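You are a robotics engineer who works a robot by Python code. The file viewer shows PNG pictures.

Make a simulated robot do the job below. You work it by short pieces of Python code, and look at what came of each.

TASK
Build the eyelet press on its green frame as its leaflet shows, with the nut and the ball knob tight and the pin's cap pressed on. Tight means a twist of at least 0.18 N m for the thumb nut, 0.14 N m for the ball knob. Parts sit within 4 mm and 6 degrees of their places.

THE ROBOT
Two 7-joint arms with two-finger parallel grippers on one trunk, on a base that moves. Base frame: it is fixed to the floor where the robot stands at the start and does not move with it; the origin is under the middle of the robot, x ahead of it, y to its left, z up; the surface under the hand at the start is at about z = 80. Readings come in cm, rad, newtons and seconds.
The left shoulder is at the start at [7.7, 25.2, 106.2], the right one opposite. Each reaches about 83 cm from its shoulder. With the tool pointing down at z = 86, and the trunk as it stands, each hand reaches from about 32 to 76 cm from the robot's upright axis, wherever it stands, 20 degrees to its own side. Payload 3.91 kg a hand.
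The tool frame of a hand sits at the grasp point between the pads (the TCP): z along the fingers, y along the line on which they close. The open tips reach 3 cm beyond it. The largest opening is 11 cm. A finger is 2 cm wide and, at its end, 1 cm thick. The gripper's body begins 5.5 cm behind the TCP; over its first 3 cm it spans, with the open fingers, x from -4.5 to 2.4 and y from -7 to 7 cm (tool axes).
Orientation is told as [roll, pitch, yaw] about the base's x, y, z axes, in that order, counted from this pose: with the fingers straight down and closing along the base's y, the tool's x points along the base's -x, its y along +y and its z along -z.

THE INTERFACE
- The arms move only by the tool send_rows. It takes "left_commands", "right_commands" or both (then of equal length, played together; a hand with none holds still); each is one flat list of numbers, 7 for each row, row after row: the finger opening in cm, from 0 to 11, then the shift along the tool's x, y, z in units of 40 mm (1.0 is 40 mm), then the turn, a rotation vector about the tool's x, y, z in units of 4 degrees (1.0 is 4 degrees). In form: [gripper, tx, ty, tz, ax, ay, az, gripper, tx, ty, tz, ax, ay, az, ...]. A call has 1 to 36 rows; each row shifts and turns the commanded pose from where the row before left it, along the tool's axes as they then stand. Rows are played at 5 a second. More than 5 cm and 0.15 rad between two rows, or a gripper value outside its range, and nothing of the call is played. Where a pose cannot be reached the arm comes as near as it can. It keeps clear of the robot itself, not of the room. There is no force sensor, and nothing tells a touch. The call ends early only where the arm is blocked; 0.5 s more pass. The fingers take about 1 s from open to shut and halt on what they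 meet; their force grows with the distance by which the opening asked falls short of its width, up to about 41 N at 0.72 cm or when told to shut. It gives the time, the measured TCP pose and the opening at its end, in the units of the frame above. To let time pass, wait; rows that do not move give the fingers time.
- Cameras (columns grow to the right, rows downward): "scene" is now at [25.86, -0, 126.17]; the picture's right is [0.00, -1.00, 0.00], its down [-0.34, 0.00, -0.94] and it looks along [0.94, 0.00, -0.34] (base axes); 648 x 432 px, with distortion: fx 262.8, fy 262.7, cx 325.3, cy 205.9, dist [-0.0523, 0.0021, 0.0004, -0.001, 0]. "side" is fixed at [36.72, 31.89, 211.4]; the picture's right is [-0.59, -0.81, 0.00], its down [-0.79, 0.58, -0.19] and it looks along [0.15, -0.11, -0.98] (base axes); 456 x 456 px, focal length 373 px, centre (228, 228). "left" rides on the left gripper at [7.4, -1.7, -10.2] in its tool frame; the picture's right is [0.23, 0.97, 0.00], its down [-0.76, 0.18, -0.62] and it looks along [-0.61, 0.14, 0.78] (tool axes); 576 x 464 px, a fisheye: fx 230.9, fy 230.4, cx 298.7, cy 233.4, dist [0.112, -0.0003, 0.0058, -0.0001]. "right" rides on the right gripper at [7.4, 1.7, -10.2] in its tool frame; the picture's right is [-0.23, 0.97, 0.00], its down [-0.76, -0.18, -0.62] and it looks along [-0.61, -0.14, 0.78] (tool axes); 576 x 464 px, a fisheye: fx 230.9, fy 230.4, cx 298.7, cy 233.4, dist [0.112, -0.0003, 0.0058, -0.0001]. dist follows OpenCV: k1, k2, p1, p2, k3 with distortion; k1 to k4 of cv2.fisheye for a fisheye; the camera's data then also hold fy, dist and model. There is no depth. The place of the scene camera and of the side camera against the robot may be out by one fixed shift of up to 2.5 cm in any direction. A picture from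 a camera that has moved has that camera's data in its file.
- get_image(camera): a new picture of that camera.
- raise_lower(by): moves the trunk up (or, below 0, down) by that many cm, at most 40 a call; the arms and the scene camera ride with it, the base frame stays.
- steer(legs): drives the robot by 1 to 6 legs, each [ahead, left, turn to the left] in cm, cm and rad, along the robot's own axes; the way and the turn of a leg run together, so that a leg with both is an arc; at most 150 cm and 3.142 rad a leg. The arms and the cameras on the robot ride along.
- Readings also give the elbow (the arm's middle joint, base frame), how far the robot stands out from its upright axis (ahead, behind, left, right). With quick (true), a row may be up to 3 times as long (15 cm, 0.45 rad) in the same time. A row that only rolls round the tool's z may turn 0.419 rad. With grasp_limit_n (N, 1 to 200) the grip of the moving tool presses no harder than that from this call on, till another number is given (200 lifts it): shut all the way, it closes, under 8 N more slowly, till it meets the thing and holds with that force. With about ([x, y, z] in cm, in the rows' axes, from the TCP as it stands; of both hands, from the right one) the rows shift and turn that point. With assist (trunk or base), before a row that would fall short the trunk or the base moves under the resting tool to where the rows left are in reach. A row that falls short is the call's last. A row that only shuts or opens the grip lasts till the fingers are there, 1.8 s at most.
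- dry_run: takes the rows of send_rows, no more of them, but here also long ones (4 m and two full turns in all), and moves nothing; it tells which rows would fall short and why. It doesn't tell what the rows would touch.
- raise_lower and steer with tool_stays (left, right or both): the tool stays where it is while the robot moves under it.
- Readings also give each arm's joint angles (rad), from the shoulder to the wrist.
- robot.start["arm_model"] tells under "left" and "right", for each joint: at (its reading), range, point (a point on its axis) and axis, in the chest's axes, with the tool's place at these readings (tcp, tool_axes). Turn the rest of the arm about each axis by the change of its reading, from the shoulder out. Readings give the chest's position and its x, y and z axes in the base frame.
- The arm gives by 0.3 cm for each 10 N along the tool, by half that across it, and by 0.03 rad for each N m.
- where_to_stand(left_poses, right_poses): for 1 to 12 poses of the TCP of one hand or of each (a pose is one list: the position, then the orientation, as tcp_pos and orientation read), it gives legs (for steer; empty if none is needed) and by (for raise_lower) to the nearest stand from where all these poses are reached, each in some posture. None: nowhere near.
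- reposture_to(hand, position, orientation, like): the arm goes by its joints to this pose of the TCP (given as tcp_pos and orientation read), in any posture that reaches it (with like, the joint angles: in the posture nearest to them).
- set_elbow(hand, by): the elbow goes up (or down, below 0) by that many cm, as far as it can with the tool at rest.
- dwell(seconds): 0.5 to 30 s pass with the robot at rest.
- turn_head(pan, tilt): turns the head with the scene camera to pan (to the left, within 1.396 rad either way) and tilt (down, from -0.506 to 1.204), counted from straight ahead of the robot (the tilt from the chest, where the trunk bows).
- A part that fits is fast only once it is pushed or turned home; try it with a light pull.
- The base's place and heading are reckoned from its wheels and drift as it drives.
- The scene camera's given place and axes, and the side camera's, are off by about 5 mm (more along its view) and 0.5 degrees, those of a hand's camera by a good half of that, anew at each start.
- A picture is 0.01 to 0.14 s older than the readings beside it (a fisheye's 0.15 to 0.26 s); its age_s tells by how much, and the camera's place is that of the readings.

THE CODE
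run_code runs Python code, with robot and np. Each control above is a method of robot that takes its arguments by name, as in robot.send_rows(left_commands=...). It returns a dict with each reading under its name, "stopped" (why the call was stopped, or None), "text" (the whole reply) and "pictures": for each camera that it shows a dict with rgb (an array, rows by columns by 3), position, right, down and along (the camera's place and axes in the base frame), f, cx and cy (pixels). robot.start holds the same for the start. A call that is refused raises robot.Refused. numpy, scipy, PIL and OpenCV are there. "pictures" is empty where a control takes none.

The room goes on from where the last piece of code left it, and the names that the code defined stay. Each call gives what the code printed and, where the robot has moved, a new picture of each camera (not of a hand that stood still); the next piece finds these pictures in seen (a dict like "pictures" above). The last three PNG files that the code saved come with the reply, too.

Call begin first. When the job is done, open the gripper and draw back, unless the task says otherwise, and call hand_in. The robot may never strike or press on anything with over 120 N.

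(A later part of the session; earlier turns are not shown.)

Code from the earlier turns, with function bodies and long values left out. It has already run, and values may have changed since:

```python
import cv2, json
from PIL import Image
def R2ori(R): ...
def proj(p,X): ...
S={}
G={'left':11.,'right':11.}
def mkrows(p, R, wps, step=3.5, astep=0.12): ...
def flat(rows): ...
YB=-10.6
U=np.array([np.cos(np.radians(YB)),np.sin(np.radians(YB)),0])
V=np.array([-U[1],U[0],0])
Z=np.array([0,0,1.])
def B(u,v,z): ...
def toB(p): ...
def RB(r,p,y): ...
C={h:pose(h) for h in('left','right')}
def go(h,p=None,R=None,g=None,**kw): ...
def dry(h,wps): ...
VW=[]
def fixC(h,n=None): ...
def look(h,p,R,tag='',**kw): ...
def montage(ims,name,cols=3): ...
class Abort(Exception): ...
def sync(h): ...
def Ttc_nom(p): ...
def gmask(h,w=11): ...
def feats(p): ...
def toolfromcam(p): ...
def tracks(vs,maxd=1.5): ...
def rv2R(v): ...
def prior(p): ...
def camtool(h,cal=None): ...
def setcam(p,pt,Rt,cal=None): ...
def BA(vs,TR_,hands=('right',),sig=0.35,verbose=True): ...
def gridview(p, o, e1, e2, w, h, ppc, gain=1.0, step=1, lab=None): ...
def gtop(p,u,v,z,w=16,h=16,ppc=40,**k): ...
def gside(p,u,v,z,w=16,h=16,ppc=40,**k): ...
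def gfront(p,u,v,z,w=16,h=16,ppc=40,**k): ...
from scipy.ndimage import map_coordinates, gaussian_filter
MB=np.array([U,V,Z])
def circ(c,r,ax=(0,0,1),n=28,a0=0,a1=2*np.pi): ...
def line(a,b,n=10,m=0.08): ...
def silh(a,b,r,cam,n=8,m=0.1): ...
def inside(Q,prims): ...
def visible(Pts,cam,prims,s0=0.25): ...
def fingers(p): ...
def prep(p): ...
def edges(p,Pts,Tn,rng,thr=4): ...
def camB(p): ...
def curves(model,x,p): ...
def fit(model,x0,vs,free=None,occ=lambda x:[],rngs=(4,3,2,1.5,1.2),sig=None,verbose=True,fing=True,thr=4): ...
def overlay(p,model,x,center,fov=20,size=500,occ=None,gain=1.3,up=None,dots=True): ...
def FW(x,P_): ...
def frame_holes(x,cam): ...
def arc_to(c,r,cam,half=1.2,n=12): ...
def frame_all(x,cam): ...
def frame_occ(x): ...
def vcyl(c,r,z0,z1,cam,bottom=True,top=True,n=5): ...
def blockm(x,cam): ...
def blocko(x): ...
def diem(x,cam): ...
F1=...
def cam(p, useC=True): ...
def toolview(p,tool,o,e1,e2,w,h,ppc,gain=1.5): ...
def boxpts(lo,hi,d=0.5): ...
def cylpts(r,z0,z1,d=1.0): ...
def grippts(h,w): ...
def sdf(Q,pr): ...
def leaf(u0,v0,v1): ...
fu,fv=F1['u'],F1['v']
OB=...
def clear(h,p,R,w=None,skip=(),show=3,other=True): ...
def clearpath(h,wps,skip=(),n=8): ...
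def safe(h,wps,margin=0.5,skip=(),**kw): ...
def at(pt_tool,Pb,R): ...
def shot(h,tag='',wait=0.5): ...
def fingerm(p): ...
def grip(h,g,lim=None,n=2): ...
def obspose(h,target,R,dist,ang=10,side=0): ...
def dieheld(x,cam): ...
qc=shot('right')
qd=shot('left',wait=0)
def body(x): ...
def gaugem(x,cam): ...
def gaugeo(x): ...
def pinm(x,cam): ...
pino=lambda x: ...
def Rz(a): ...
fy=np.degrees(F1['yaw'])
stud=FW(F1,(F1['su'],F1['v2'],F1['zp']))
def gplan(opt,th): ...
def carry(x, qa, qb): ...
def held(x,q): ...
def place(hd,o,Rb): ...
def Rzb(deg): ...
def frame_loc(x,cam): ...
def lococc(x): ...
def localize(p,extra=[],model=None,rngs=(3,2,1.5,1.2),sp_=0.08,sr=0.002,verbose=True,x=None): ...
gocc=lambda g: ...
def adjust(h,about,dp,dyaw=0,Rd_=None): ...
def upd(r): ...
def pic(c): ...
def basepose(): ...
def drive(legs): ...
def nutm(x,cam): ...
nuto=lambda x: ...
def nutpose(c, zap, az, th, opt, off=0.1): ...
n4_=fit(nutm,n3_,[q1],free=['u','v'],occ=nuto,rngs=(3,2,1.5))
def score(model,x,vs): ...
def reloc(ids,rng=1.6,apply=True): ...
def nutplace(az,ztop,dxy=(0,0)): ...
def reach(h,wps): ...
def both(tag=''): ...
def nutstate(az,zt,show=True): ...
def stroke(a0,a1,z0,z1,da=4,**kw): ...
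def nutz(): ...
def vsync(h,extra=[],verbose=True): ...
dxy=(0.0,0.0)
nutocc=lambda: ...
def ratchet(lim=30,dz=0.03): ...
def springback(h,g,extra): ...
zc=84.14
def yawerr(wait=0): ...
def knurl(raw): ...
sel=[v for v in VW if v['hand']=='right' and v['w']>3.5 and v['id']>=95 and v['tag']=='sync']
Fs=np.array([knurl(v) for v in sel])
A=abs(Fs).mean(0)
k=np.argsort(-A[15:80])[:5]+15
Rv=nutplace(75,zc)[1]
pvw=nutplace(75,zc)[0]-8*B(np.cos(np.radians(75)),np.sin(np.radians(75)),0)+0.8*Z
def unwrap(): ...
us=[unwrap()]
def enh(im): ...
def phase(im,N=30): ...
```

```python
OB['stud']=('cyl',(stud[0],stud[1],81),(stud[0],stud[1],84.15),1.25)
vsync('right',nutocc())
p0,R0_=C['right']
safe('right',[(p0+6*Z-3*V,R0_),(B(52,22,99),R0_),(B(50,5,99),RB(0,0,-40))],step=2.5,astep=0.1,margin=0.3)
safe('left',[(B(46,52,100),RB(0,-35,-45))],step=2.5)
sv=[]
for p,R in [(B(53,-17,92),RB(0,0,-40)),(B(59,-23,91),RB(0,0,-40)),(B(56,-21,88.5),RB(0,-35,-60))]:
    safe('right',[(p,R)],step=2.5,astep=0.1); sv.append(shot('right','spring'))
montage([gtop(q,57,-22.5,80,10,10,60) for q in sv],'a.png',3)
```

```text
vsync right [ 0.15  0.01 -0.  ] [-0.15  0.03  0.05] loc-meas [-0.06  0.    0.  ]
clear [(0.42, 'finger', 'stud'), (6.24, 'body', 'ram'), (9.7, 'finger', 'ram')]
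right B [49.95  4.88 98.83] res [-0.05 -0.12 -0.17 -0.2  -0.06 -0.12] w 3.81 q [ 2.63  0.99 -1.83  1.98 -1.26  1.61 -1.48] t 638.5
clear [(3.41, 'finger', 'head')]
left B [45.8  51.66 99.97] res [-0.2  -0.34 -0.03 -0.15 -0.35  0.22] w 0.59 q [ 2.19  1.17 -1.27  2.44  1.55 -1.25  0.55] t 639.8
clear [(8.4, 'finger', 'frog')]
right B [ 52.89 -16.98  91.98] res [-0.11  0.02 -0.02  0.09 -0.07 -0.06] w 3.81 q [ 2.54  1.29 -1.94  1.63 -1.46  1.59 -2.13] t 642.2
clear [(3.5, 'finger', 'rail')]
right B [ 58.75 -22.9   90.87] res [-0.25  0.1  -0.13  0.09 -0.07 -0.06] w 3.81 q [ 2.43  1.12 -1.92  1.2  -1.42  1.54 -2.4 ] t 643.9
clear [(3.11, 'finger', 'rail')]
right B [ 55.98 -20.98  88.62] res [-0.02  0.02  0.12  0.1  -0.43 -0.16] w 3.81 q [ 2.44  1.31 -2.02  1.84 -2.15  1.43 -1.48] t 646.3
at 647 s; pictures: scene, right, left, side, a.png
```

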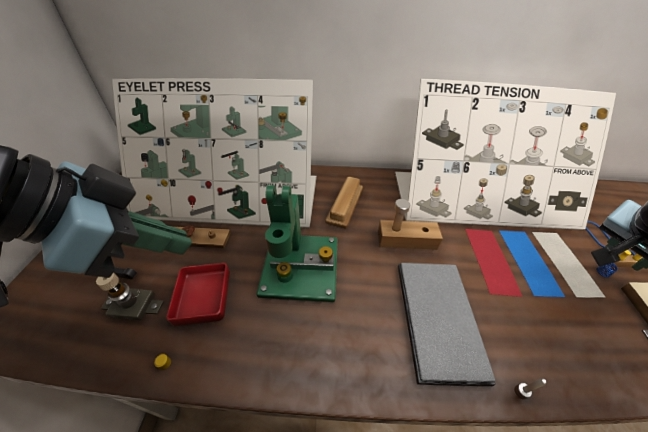

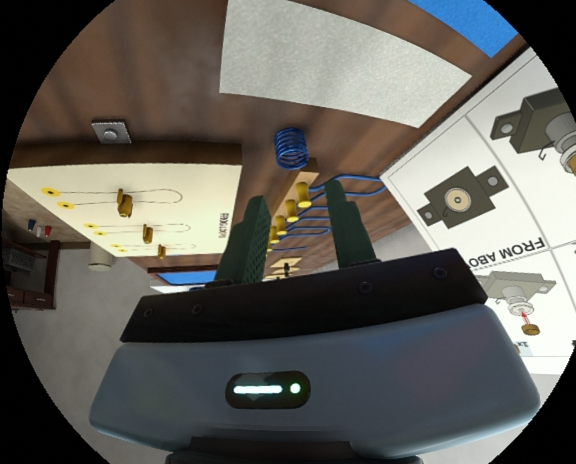

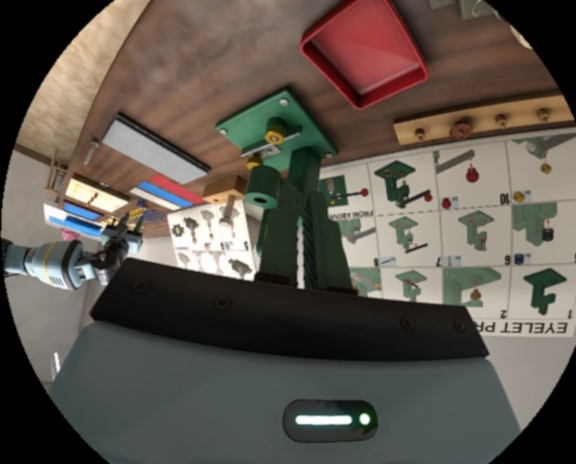

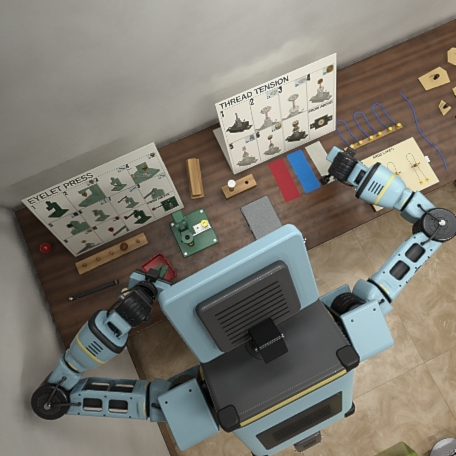

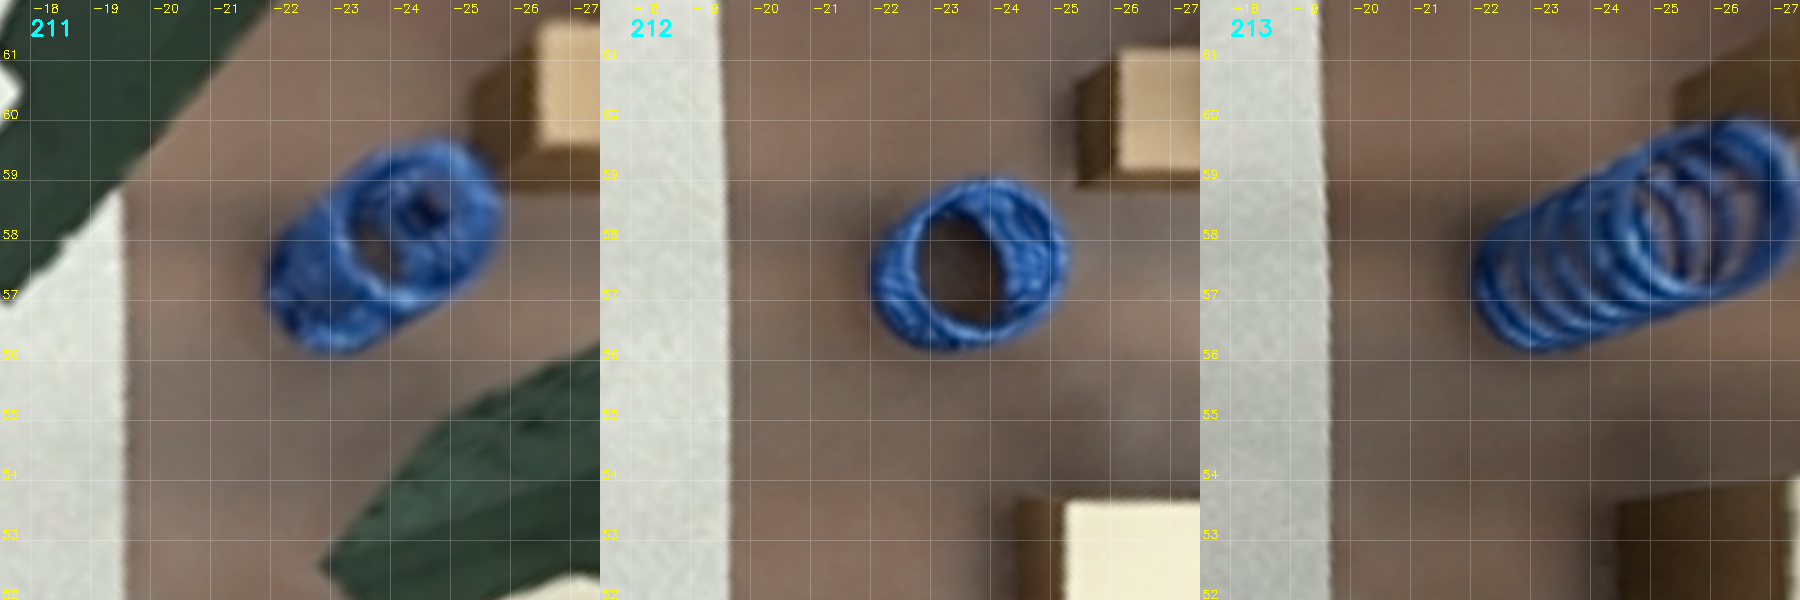

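```python
def springm(x,cam):
    w,Rm=body(x); n=Rm[:,2]; a=np.arctan2(*(cam-w(0,0,0))[1::-1])
    return [circ(w(0,0,x['h']-.12),x['R'],n,14,a+np.pi-1.4,a+np.pi+1.4),silh(w(0,0,0),w(0,0,x['h']),x['R'],cam,8,.1),arc_to(w(0,0,0.12),x['R'],cam,1.4,14)]
s1=fit(springm,dict(u=57.3,v=-23.15,z=80,yaw=0,R=1.17,h=2.7),sv,free='u v R h'.split(),rngs=(3,2,1.5))
OB['frog']=('box',(35,-50,80),(53.7,-24.2,82.2)); OB['rail']=('box',(58.8,-56,80),(60.9,-25.3,81.8)); OB['pegs']=('box',(59,-56,80),(60.7,-27.3,84.5))
Rk=RB(0,0,-50); pk=B(s1['u'],s1['v'],81.0+3)
print(clear('right',pk,Rk,3.4))
safe('right',[(pk+7*Z,Rk,3.4),(pk+2.5*Z,Rk)],step=1.5,astep=0.08)
q=shot('right','spring'); s2=fit(springm,s1,[q],free=['u','v'],rngs=(3,2,1.5))
montage([overlay(q_,springm,s1,(s1['u'],s1['v'],81.3),22,450) for q_ in sv]+[overlay(q,lambda x,c:springm(s2,c)+fingerm(q),s2,(s1['u'],s1['v'],82.3),30,450)],'a.png',4)
```

```text
u=57.305(0.010) v=-23.005(0.016) R=1.120(0.008) h=2.603(0.027) | n 135 med 0.29
[(0.92, 'finger', 'frog'), (1.0, 'finger', 'table'), (2.2, 'finger', 'rail')]
clear [(3.7, 'finger', 'frog'), (1.59, 'finger', 'frog')]
right B [ 57.19 -23.04  86.37] res [-0.11 -0.04 -0.13 -0.12 -0.03 -0.2 ] w 3.4 q [ 2.32  1.18 -1.9   1.27 -1.46  1.45 -2.2 ] t 649.6
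u=57.231(0.010) v=-22.982(0.016) | n 46 med 0.33
at 650 s; pictures: scene, right, side, a.png
```

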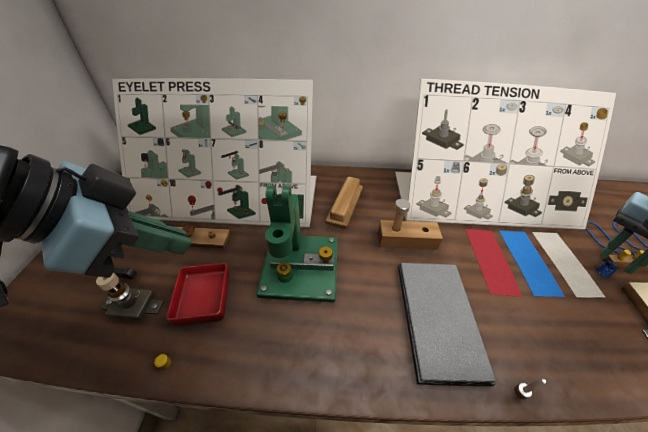

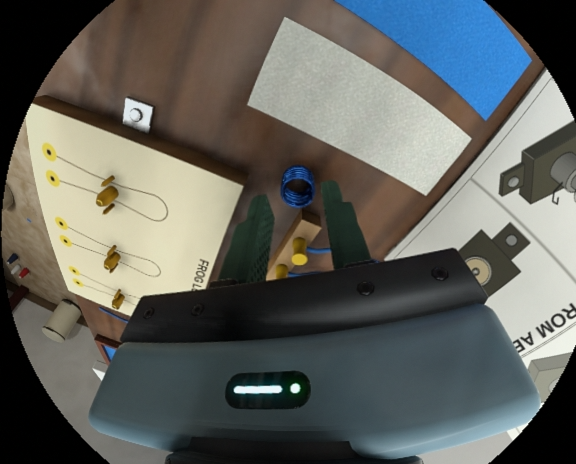

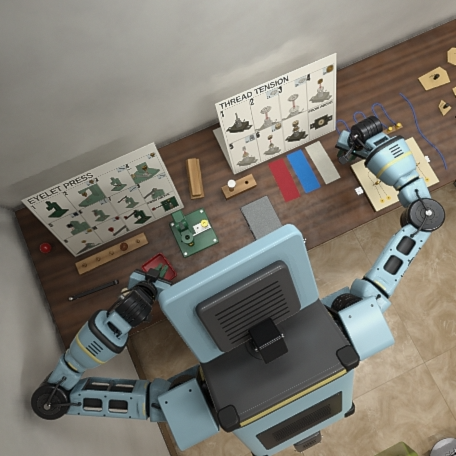

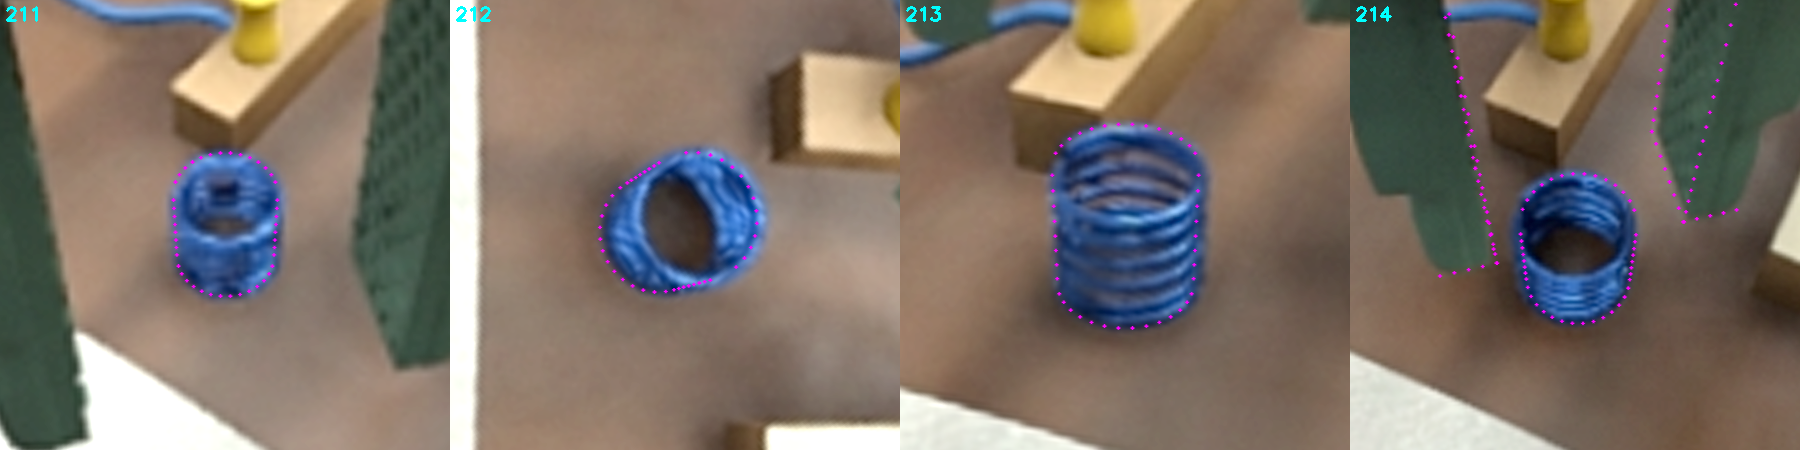

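```python
def chan(p,fn):
    q=dict(p); im=p['rgb'].astype(np.float32); m=fn(im[...,0],im[...,1],im[...,2]).astype(np.float32); q['fl']=np.repeat(gaussian_filter(m,0.5)[...,None],3,2); return q
blue=lambda r,g,b:np.clip(((b-r)/(r+g+b+20)+0.05)*600,0,120)
s1=fit(springm,dict(s1,R=1.2,h=2.65),[chan(p_,blue) for p_ in sv+[q]],free='u v R h'.split(),rngs=(3,2,1.5))
pk=B(s1['u'],s1['v'],81.0+3)+B(0.05,0,0.1)
go('right',pk,Rk,3.3,step=0.5)
q0=shot('right'); s2=fit(springm,s1,[chan(q0,blue)],free=['u','v'],rngs=(3,2,1.5))
if np.hypot(s2['u']-s1['u'],s2['v']-s1['v'])>0.3: raise Abort('moved')
grip('right',0,10)
q1=shot('right'); s3=fit(springm,s2,[chan(q1,blue)],free=['u','v'],rngs=(3,2,1.5)); hs=held(s3,q1); print(hs[0]); qs=q1
go('right',pk+5*Z,step=1)
q2=shot('right')
montage([overlay(q_,springm,g_,body(g_)[0](0,0,1.3),25,600) for q_,g_ in((q0,s2),(q1,s3),(q2,carry(s3,q1,q2)))],'a.png',3)
```

```text
u=57.316(0.009) v=-23.097(0.015) R=1.251(0.008) h=2.452(0.024) | n 180 med 0.35
right B [ 57.42 -23.1   84.03] res [ 0.05  0.   -0.07 -0.05 -0.12 -0.2 ] w 3.3 q [ 2.27  1.17 -1.92  1.25 -1.45  1.39 -2.2 ] t 651.4
u=57.286(0.009) v=-23.068(0.011) | n 46 med 0.18
right grip 2.38 res [ 0.04 -0.   -0.07 -0.05 -0.12 -0.2 ]
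u=57.337(0.013) v=-23.039(0.013) | n 24 med 0.13
[0.08 0.   4.06]
right B [ 57.27 -23.13  89.06] res [-0.1  -0.03 -0.04 -0.05 -0.12 -0.2 ] w 2.37 q [ 2.35  1.19 -1.85  1.27 -1.47  1.52 -2.2 ] t 655.0
at 656 s; pictures: scene, right, side, a.png
```

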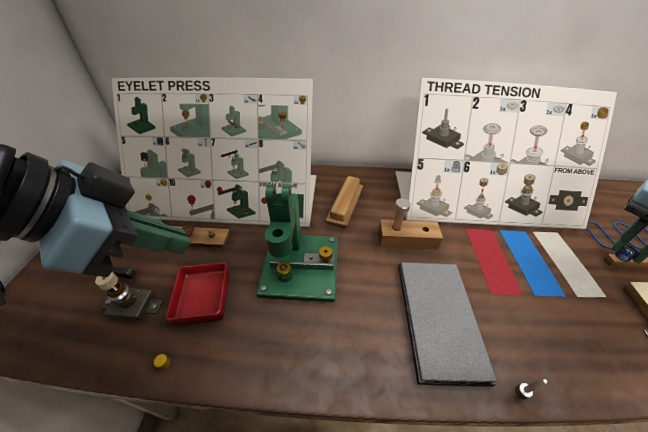

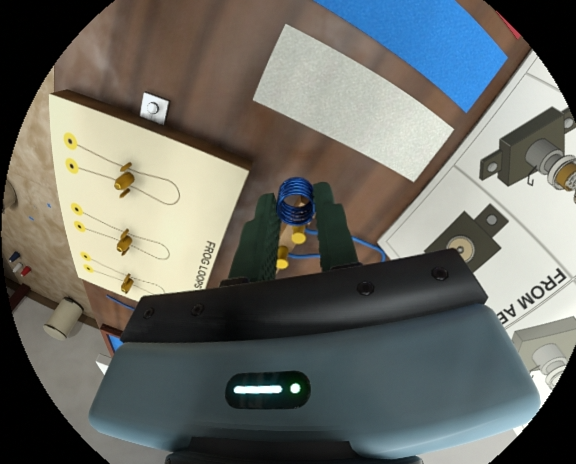

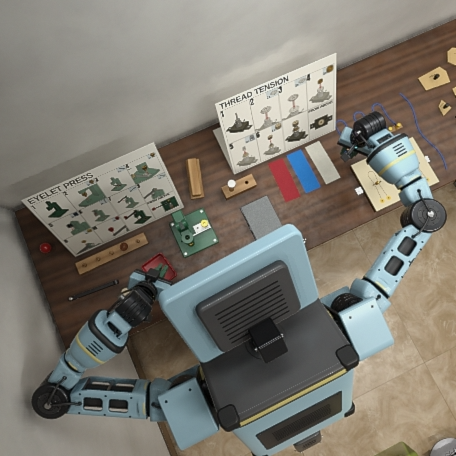

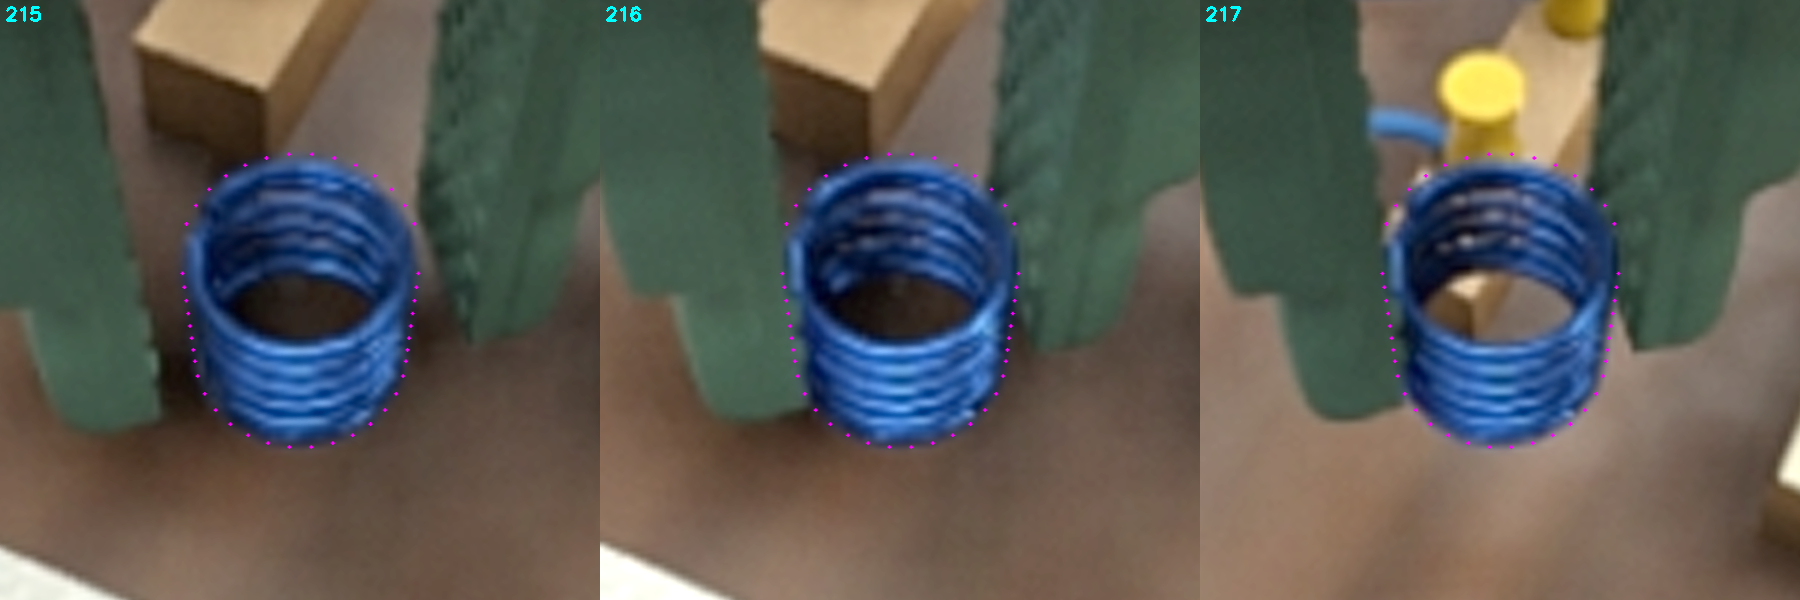

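```python
def sprplace(z,d=(0,0)): return place(hs,(fu+d[0],fv+d[1],z),Rzb(50+fy))
RL=RB(0,-62,-88); pL=obspose('left',(fu,fv,94.5),RL,22,16); print(toB(pL))
safe('left',[(pL+3*V,RL),(pL,RL)],margin=1.0,step=2)
p_,R_=sprplace(93.9)
safe('right',[(pk+18*Z-5*U,Rk),(p_-6*U-8*V+5*Z,R_),(p_-3*U+2*Z,R_),(p_,R_)],step=2.5,astep=0.08)
qa,qb=both(); sx=carry(s3,qs,qa); socc=lambda x:[('cyl',body(x)[0](0,0,0),body(x)[0](0,0,2.5),1.25)]
qa=localize(qa,socc(sx)+nutocc()); qb=localize(qb,fingers(qa)+socc(sx)); sx=carry(s3,qs,qa); print({k:round(float(sx[k]),3) for k in('u','v','z','rx','ry')},fu,fv)
montage([overlay(q_,lambda x,c:springm(sx,c)+frame_loc(F1,c),F1,(fu,fv,94),f,800,frame_occ) for q_,f in((qa,30),(qb,22))],'a.png',2)
```

```text
[ 54.57  50.1  101.03]
clear [(8.25, 'finger', 'forktop'), (5.35, 'finger', 'forktop')]
left B [ 54.4   49.81 100.97] res [-0.17 -0.28 -0.06 -0.05  0.03 -0.13] w 0.59 q [ 1.86  1.05 -1.12  1.86  2.29 -1.04 -0.89] t 658.0
clear [(4.89, 'finger', 'pegs'), (9.18, 'finger', 'forktop'), (4.0, 'finger', 'head'), (1.14, 'finger', 'forktop')]
right B [53.25 40.4  98.02] res [ 0.02  0.1   0.06 -0.07  0.14 -0.01] w 2.37 q [ 2.46 -0.02 -1.68  1.34 -1.22  1.54 -1.8 ] t 665.5
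loc 218 [-0.06  0.    0.04] [-0.02 -0.07 -0.04] n 163 med 0.24
loc 219 [-0.14  0.21  0.01] [-0.25 -0.07  0.04] n 258 med 0.32
{'u': 53.123, 'v': 40.371, 'z': 93.966, 'rx': -0.002, 'ry': -0.002} 53.159445038665844 40.29997846265786
at 666 s; pictures: scene, right, left, side, a.png
```

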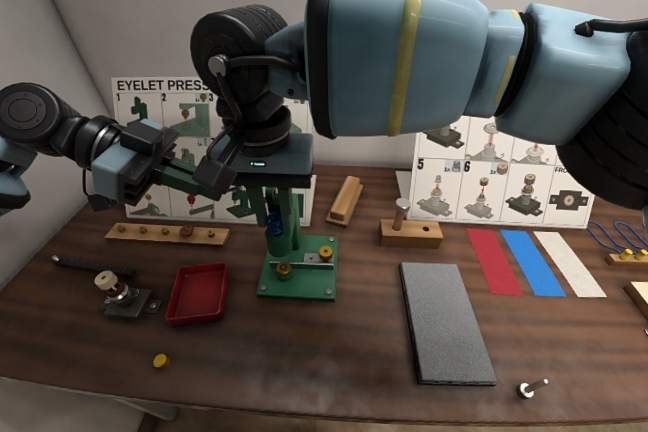

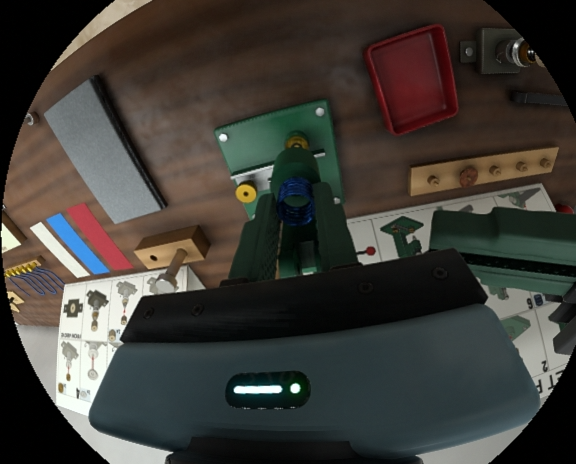

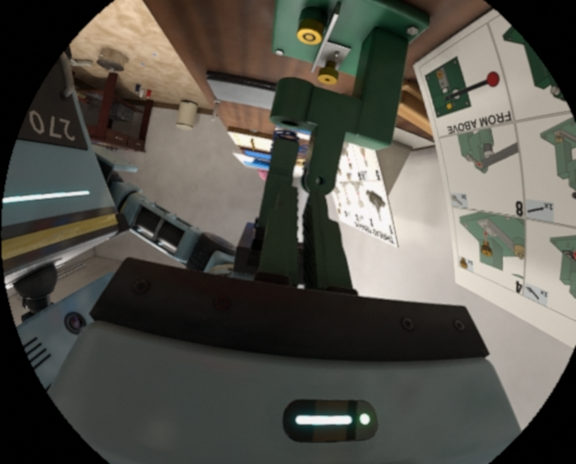

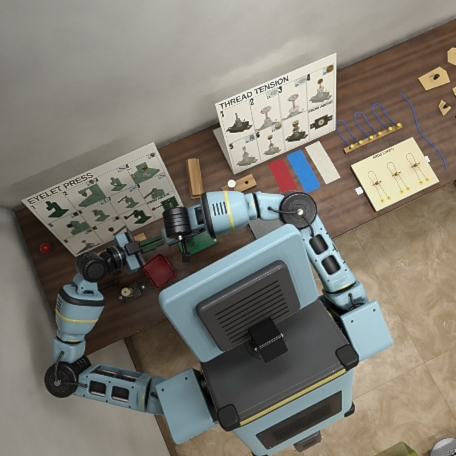

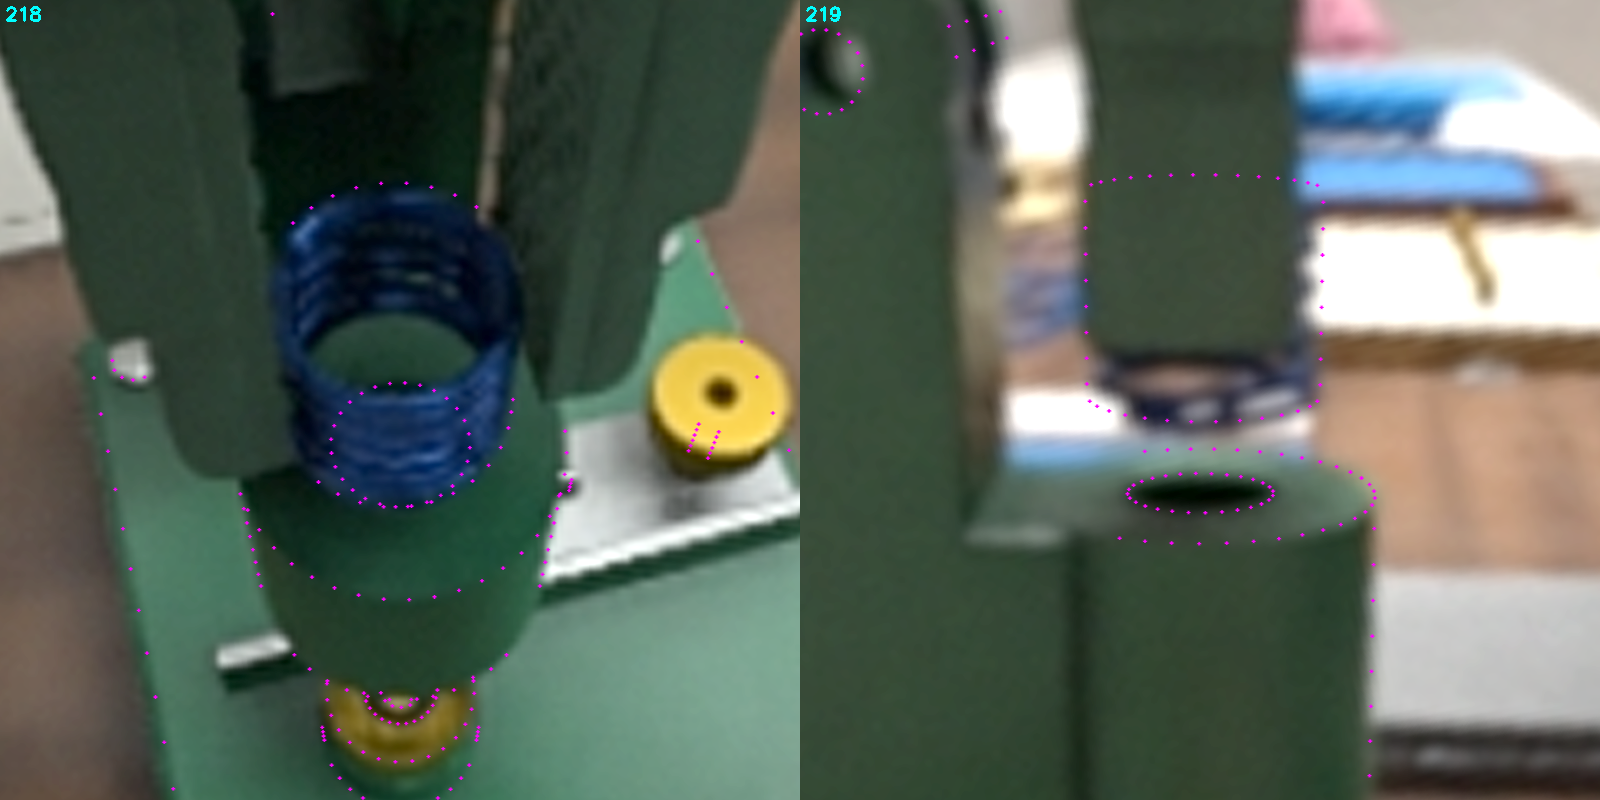

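```python
d=(0.035,-0.07)
go('right',*sprplace(93.3,d),step=0.3)
go('right',*sprplace(92.88,d),step=0.15)
qa,qb=both(); sx=carry(s3,qs,qa); qa=localize(qa,socc(sx)+nutocc()); sx=carry(s3,qs,qa); print({k:round(float(sx[k]),3) for k in('u','v','z','rx','ry')})
grip('right',2.8); grip('right',3.4)
go('right',C['right'][0]+3*Z,step=0.7)
go('right',C['right'][0]+2*Z+3.0*U,step=1)
qc,qd=both(); s0=dict(s3,u=fu,v=fv,z=92.97)
qc=localize(qc,socc(s0)+nutocc()); qd=localize(qd,fingers(qc)+socc(s0))
s4=fit(springm,s0,[chan(qc,blue)],free=['u','v'],rngs=(3,2,1.5))
montage([overlay(q_,lambda x,c:springm(s0,c)+frame_loc(F1,c),F1,(fu,fv,94),f,600,frame_occ) for q_,f in((qb,22),(qc,25),(qd,22))],'a.png',3)
```

```text
right B [53.25 40.26 97.46] res [-0.02  0.03  0.1   0.04 -0.09 -0.01] w 2.37 q [ 2.46 -0.02 -1.69  1.35 -1.23  1.52 -1.79] t 666.8
right B [53.14 40.33 97.02] res [-0.13  0.1   0.08  0.04 -0.09 -0.01] w 2.38 q [ 2.45 -0.02 -1.69  1.35 -1.24  1.52 -1.79] t 667.6
loc 220 [-0.07  0.09  0.05] [ 0.05 -0.12 -0.  ] n 151 med 0.23
{'u': 53.105, 'v': 40.374, 'z': 92.973, 'rx': -0.002, 'ry': -0.003}
right grip 2.8 res [-0.17  0.05  0.02  0.04 -0.09 -0.13]
right grip 3.41 res [-0.18  0.05  0.03  0.04 -0.09 -0.13]
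right B [53.06 40.3  99.98] res [-0.2   0.08  0.04  0.04 -0.09 -0.13] w 3.41 q [ 2.49 -0.02 -1.66  1.32 -1.21  1.57 -1.81] t 670.9
clock: 672.0
left_tcp_pos: [62.75, 38.27, 101.17]
left_orientation: [0.006, -1.082, -1.738]
left_grip_width: 0.59
left_joint angles: [1.861, 1.047, -1.117, 1.862, 2.285, -1.037, -0.885]
left_elbow: [46.64, 77.92, 102.97]
right_tcp_pos: [61.55, 28.94, 101.34]
right_orientation: [-0.004, 0.04, -0.213]
right_grip_width: 3.47
right_joint angles: [2.48, -0.066, -1.642, 1.161, -1.175, 1.642, -1.904]
right_elbow: [44.0, 4.32, 117.54]
right joints allow a turn about the tool's z of: [4.363, -1.047]
trunk travel left (down, up): [-32.6, 18.8]
robot x, y, heading: [10.48, 31.26, -0.206]
stands out: [56.4, 31.3, 60.3, 31.1]
chest position: [15.83, 30.33, 107.5]
chest axes: [[0.8311, -0.1697, -0.5295], [0.2002, 0.9797, 0.0003], [0.5188, -0.1063, 0.8483]]
head pan, tilt: [0.051, 0.752]
res [-1.47  0.26 -0.6  -0.21  2.38 -0.24]
Traceback (most recent call last):
  File "code78", line 8, in <module>
    go('right',C['right'][0]+2*Z+3.0*U,step=1)
    ~~^^^^^^^^^^^^^^^^^^^^^^^^^^^^^^^^^^^^^^^^
  File "code12", line 26, in go
    def go(h,p=None,R=None,g=None,**kw): return path(h,[(p,R,g)],**kw)
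                                                ~~~~^^^^^^^^^^^^^^^^^^
  File "code15", line 23, in path
    print(r['text']); print('res',e); sync(h); raise Abort('fell short / stopped')
                                               ^^^^^^^^^^^^^^^^^^^^^^^^^^^^^^^^^^^
Abort: fell short / stopped
at 672 s; pictures: scene, right, side
```

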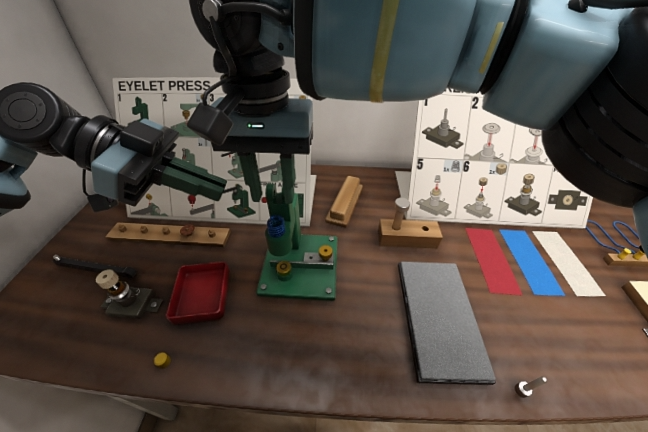

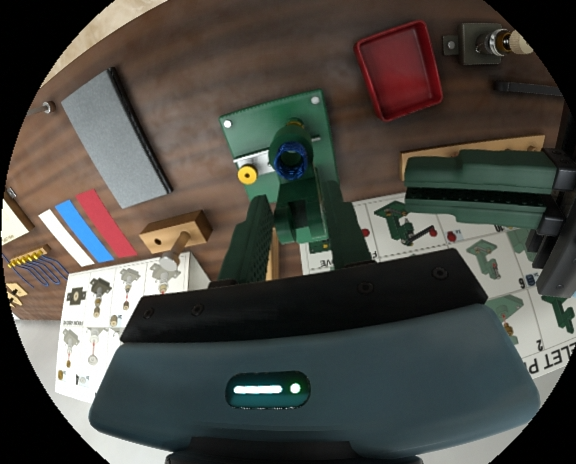

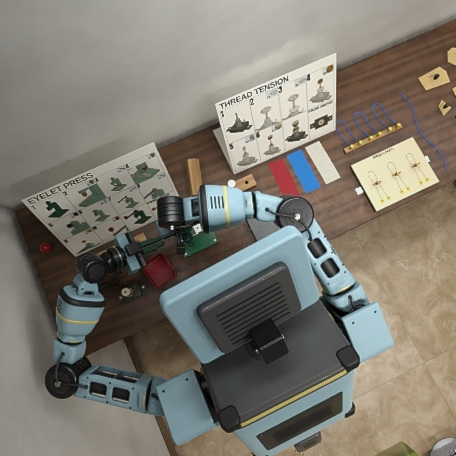

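```python
p0,R0_=C['right']
rows=mkrows(p0,R0_,[(p0-2.0*U,R0_,3.5),(p0-2.0*U+3*Z,R0_,3.5)],step=0.7)
r=upd(robot.send_rows(right_commands=flat(rows))); G['right']=3.5; upd(robot.dwell(seconds=0.5)); sync('right'); print(toB(C['right'][0]),np.degrees(S['right_orientation']))
s0=dict(s3,u=fu,v=fv,z=92.97); OB['spring']=('cyl',(fu,fv,93),(fu,fv,95.6),1.25)
safe('right',[(B(53,40.3,104),RB(0,0,0)),(B(58,39,104),RB(0,0,0))],step=1.5,tol=1.2)
vsync('right',socc(s0)+nutocc())
qc,qd=both(); qc=localize(qc,socc(s0)+nutocc()); qd=localize(qd,fingers(qc)+socc(s0))
s4=fit(springm,s0,[chan(qc,blue)],free=['u','v'],rngs=(3,2,1.5))
montage([overlay(q_,lambda x,c:springm(s0,c)+frame_loc(F1,c),F1,(fu+1,fv,94),f,800,frame_occ) for q_,f in((qc,35),(qd,30))],'a.png',2)
```

```text
[ 54.03  40.43 104.81] [  0.06  -0.17 -11.36]
clear [(3.03, 'finger', 'forktop'), (2.05, 'finger', 'forktop')]
right B [ 58.11  38.88 103.87] res [ 0.11 -0.12 -0.13 -0.06  0.29  0.22] w 3.41 q [ 2.51 -0.07 -1.64  1.04 -1.19  1.69 -2.03] t 676.1
vsync right [ 0.09 -0.02  0.06] [0.02 0.24 0.06] loc-meas [-0.03 -0.01  0.15]
loc 223 [-0.01 -0.    0.09] [ 0.04 -0.01  0.  ] n 195 med 0.22
loc 224 [-0.14  0.2   0.01] [-0.17 -0.    0.01] n 222 med 0.28
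u=53.116(0.014) v=40.234(0.015) | n 29 med 0.09
at 677 s; pictures: scene, right, side, a.png
```

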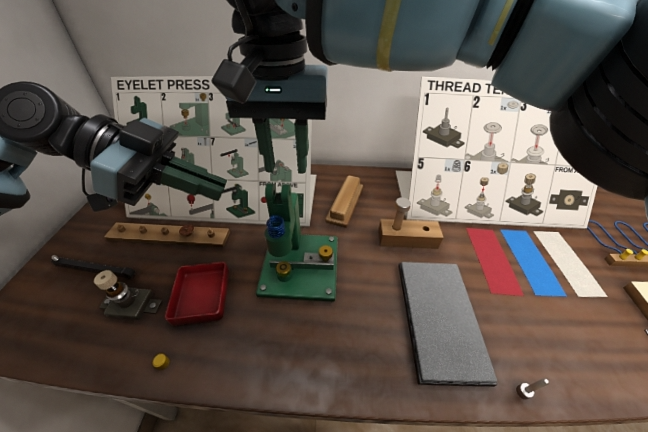

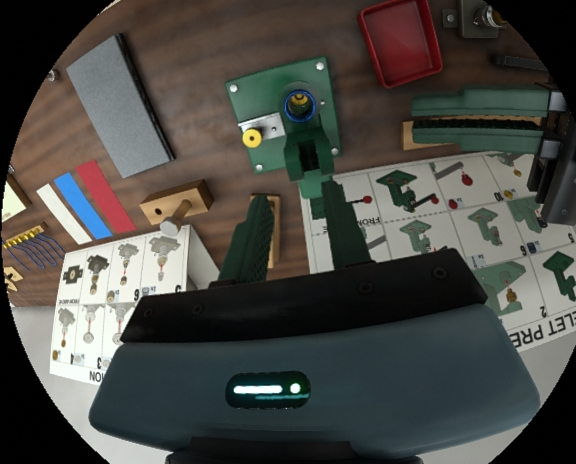

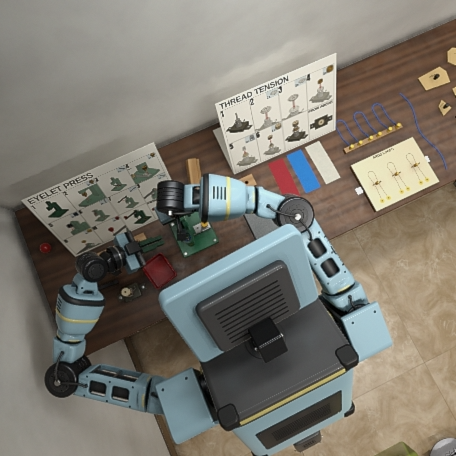

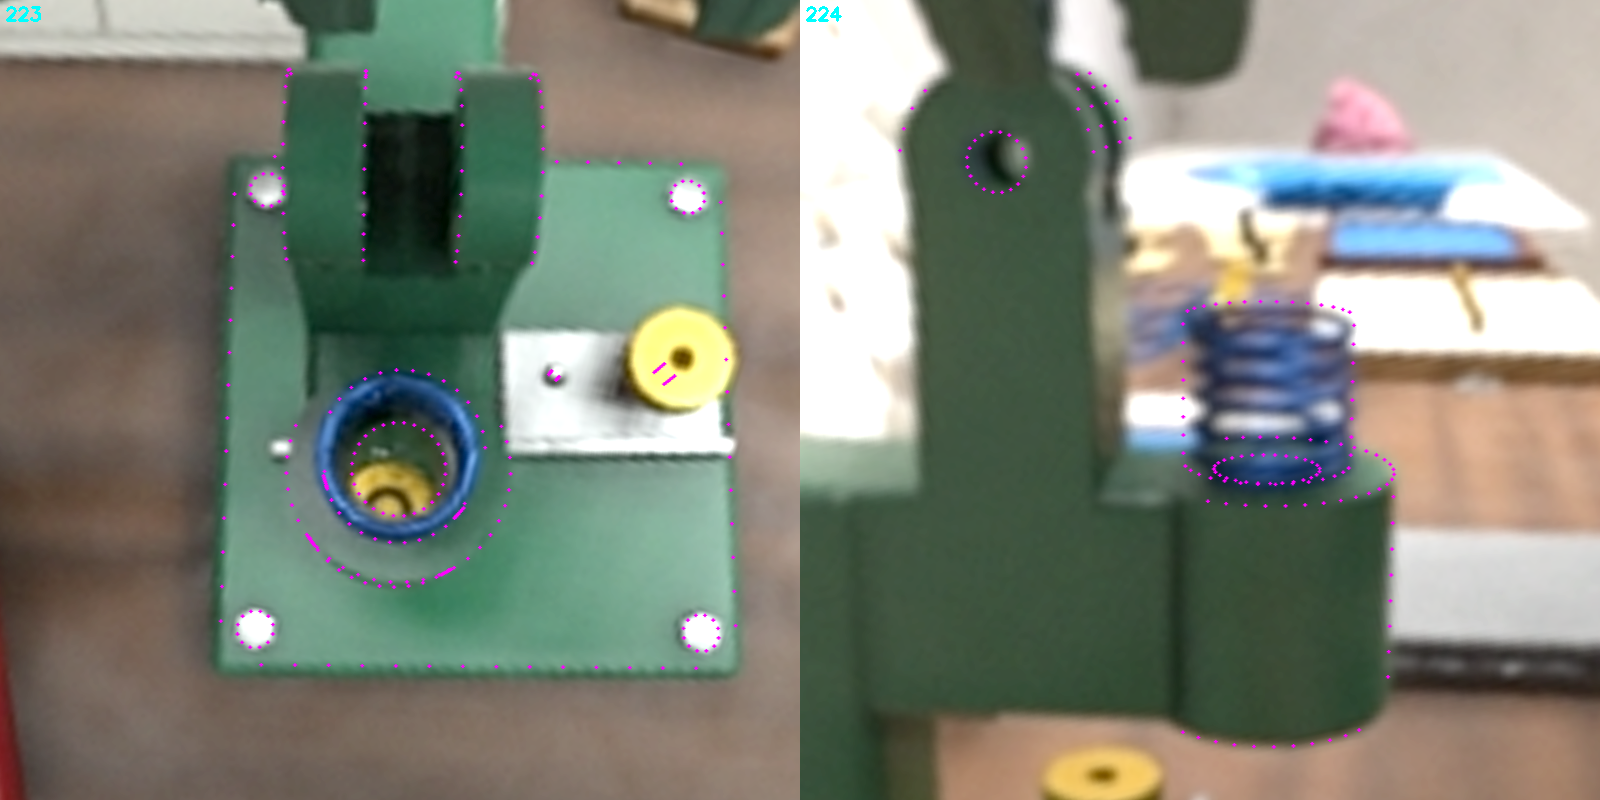

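```python
def ramm(x,cam):
    w,Rm=body(x); n=Rm[:,2]   # origin: top of the head
    return [circ(w(0,0,0),x['R'],n),silh(w(0,0,0),w(0,0,-x['h']),x['R'],cam,4,.2),arc_to(w(0,0,-x['h']),x['R'],cam),silh(w(0,0,-x['h']-.3),w(0,0,-x['L']),x['r'],cam,16,.03)]
ramo=lambda x:[('cyl',body(x)[0](0,0,-x['h']+.03),body(x)[0](0,0,-.03),x['R']-.05)]
r0=dict(u=63.97,v=19.22,z=90.33,yaw=0,R=1.33,h=1.25,r=.79,L=6.7)
Rk=RB(0,0,fy); pk=B(r0['u'],r0['v'],89.15+3)
dry('right',[(pk+6*Z,Rk),(pk,Rk),(pk+16*Z,Rk),(B(fu,fv,109),Rk),(B(fu,fv,98),Rk)])
safe('right',[(B(58,22,102),Rk,3.8),(B(59,20,95),Rk)],step=2.5); qa=shot('right')
safe('right',[(pk+3*Z,Rk)],step=1.5); qb=shot('right')
r1=fit(ramm,r0,[qa,qb],free='u v z R h r'.split(),occ=ramo,rngs=(4,3,2,1.5))
montage([overlay(q_,lambda x,c:ramm(r1,c)+fingerm(q_),r1,(r1['u'],r1['v'],88),35,700) for q_ in(qa,qb)],'a.png',2)
```

```text
every row is in reach
clear [(1.87, 'finger', 'forktop'), (3.24, 'finger', 'ram')]
right B [59.01 19.79 94.94] res [ 0.01 -0.21 -0.06  0.06  0.17  0.26] w 3.81 q [ 2.4   0.49 -1.73  1.57 -1.33  1.54 -2.08] t 679.5
clear [(1.8, 'finger', 'ram')]
right B [63.99 19.05 95.18] res [ 0.02 -0.17  0.03  0.06  0.17  0.15] w 3.81 q [ 2.4   0.41 -1.76  1.32 -1.31  1.55 -2.25] t 681.2
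u=64.024(0.040) v=19.206(0.012) z=90.299(0.062) R=1.370(0.012) h=1.204(0.047) r=0.822(0.010) | n 145 med 0.26
at 682 s; pictures: scene, right, side, a.png
```

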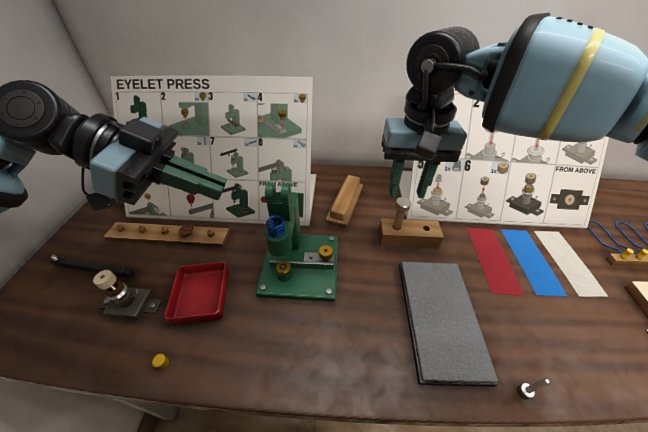

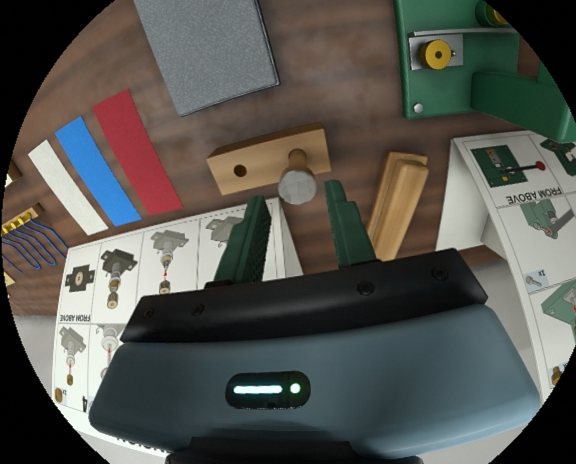

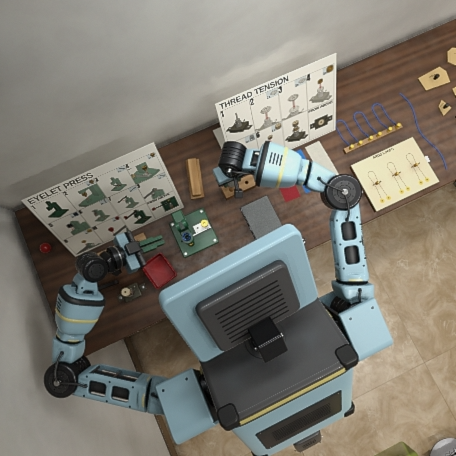

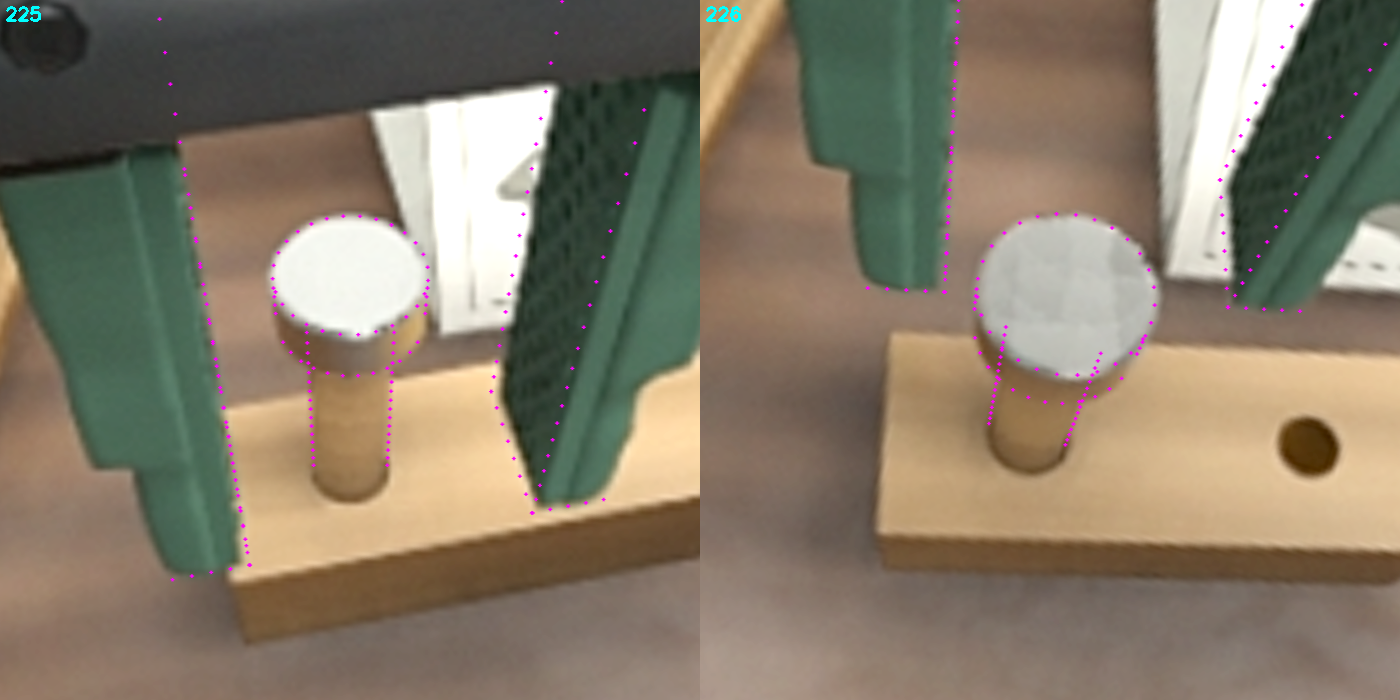

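```python
pk=B(r1['u']-0.02,r1['v']+0.1,89.1+3)
go('right',pk,Rk,step=0.6)
q0=shot('right'); r2=fit(ramm,r1,[q0],free=['u','v'],occ=ramo,rngs=(3,2,1.5)); print(toB(q0['tool'][0]))
if np.hypot(r2['u']-r1['u'],r2['v']-r1['v'])>0.3: raise Abort('moved')
grip('right',0,25)
q1=shot('right'); r3=fit(ramm,r2,[q1],free=['u','v'],occ=ramo,rngs=(3,2,1.5)); qr_=q1; hr=held(r3,q1); print(hr[0])
go('right',pk+2*Z,step=0.4); go('right',pk+5.5*Z,step=0.7)
del OB['ram']
q2,q3=both()
montage([overlay(q_,ramm,g_,body(g_)[0](0,0,-4),f,600) for q_,g_,f in((q1,r3,35),(q2,carry(r3,q1,q2),35),(q3,carry(r3,q1,q2),25))],'a.png',3)
```

```text
right B [64.06 19.23 92.27] res [ 0.05 -0.07  0.17  0.06  0.06  0.15] w 3.81 q [ 2.35  0.41 -1.77  1.34 -1.35  1.51 -2.24] t 683.9
u=63.956(0.012) v=19.188(0.010) | n 70 med 0.46
[64.04 19.25 92.15]
right grip 2.74 res [ 0.1  -0.17  0.08  0.06  0.17  0.15]
u=63.963(0.012) v=19.231(0.014) | n 58 med 0.39
[ 0.07 -0.02  1.84]
right B [64.07 19.13 94.23] res [ 0.06 -0.17  0.13 -0.06  0.17  0.15] w 2.74 q [ 2.38  0.41 -1.76  1.33 -1.33  1.54 -2.24] t 687.2
right B [63.89 19.14 97.78] res [-0.11 -0.17  0.18 -0.06  0.17  0.26] w 2.74 q [ 2.43  0.4  -1.73  1.3  -1.3   1.61 -2.26] t 688.5
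at 689 s; pictures: scene, right, side, a.png
```

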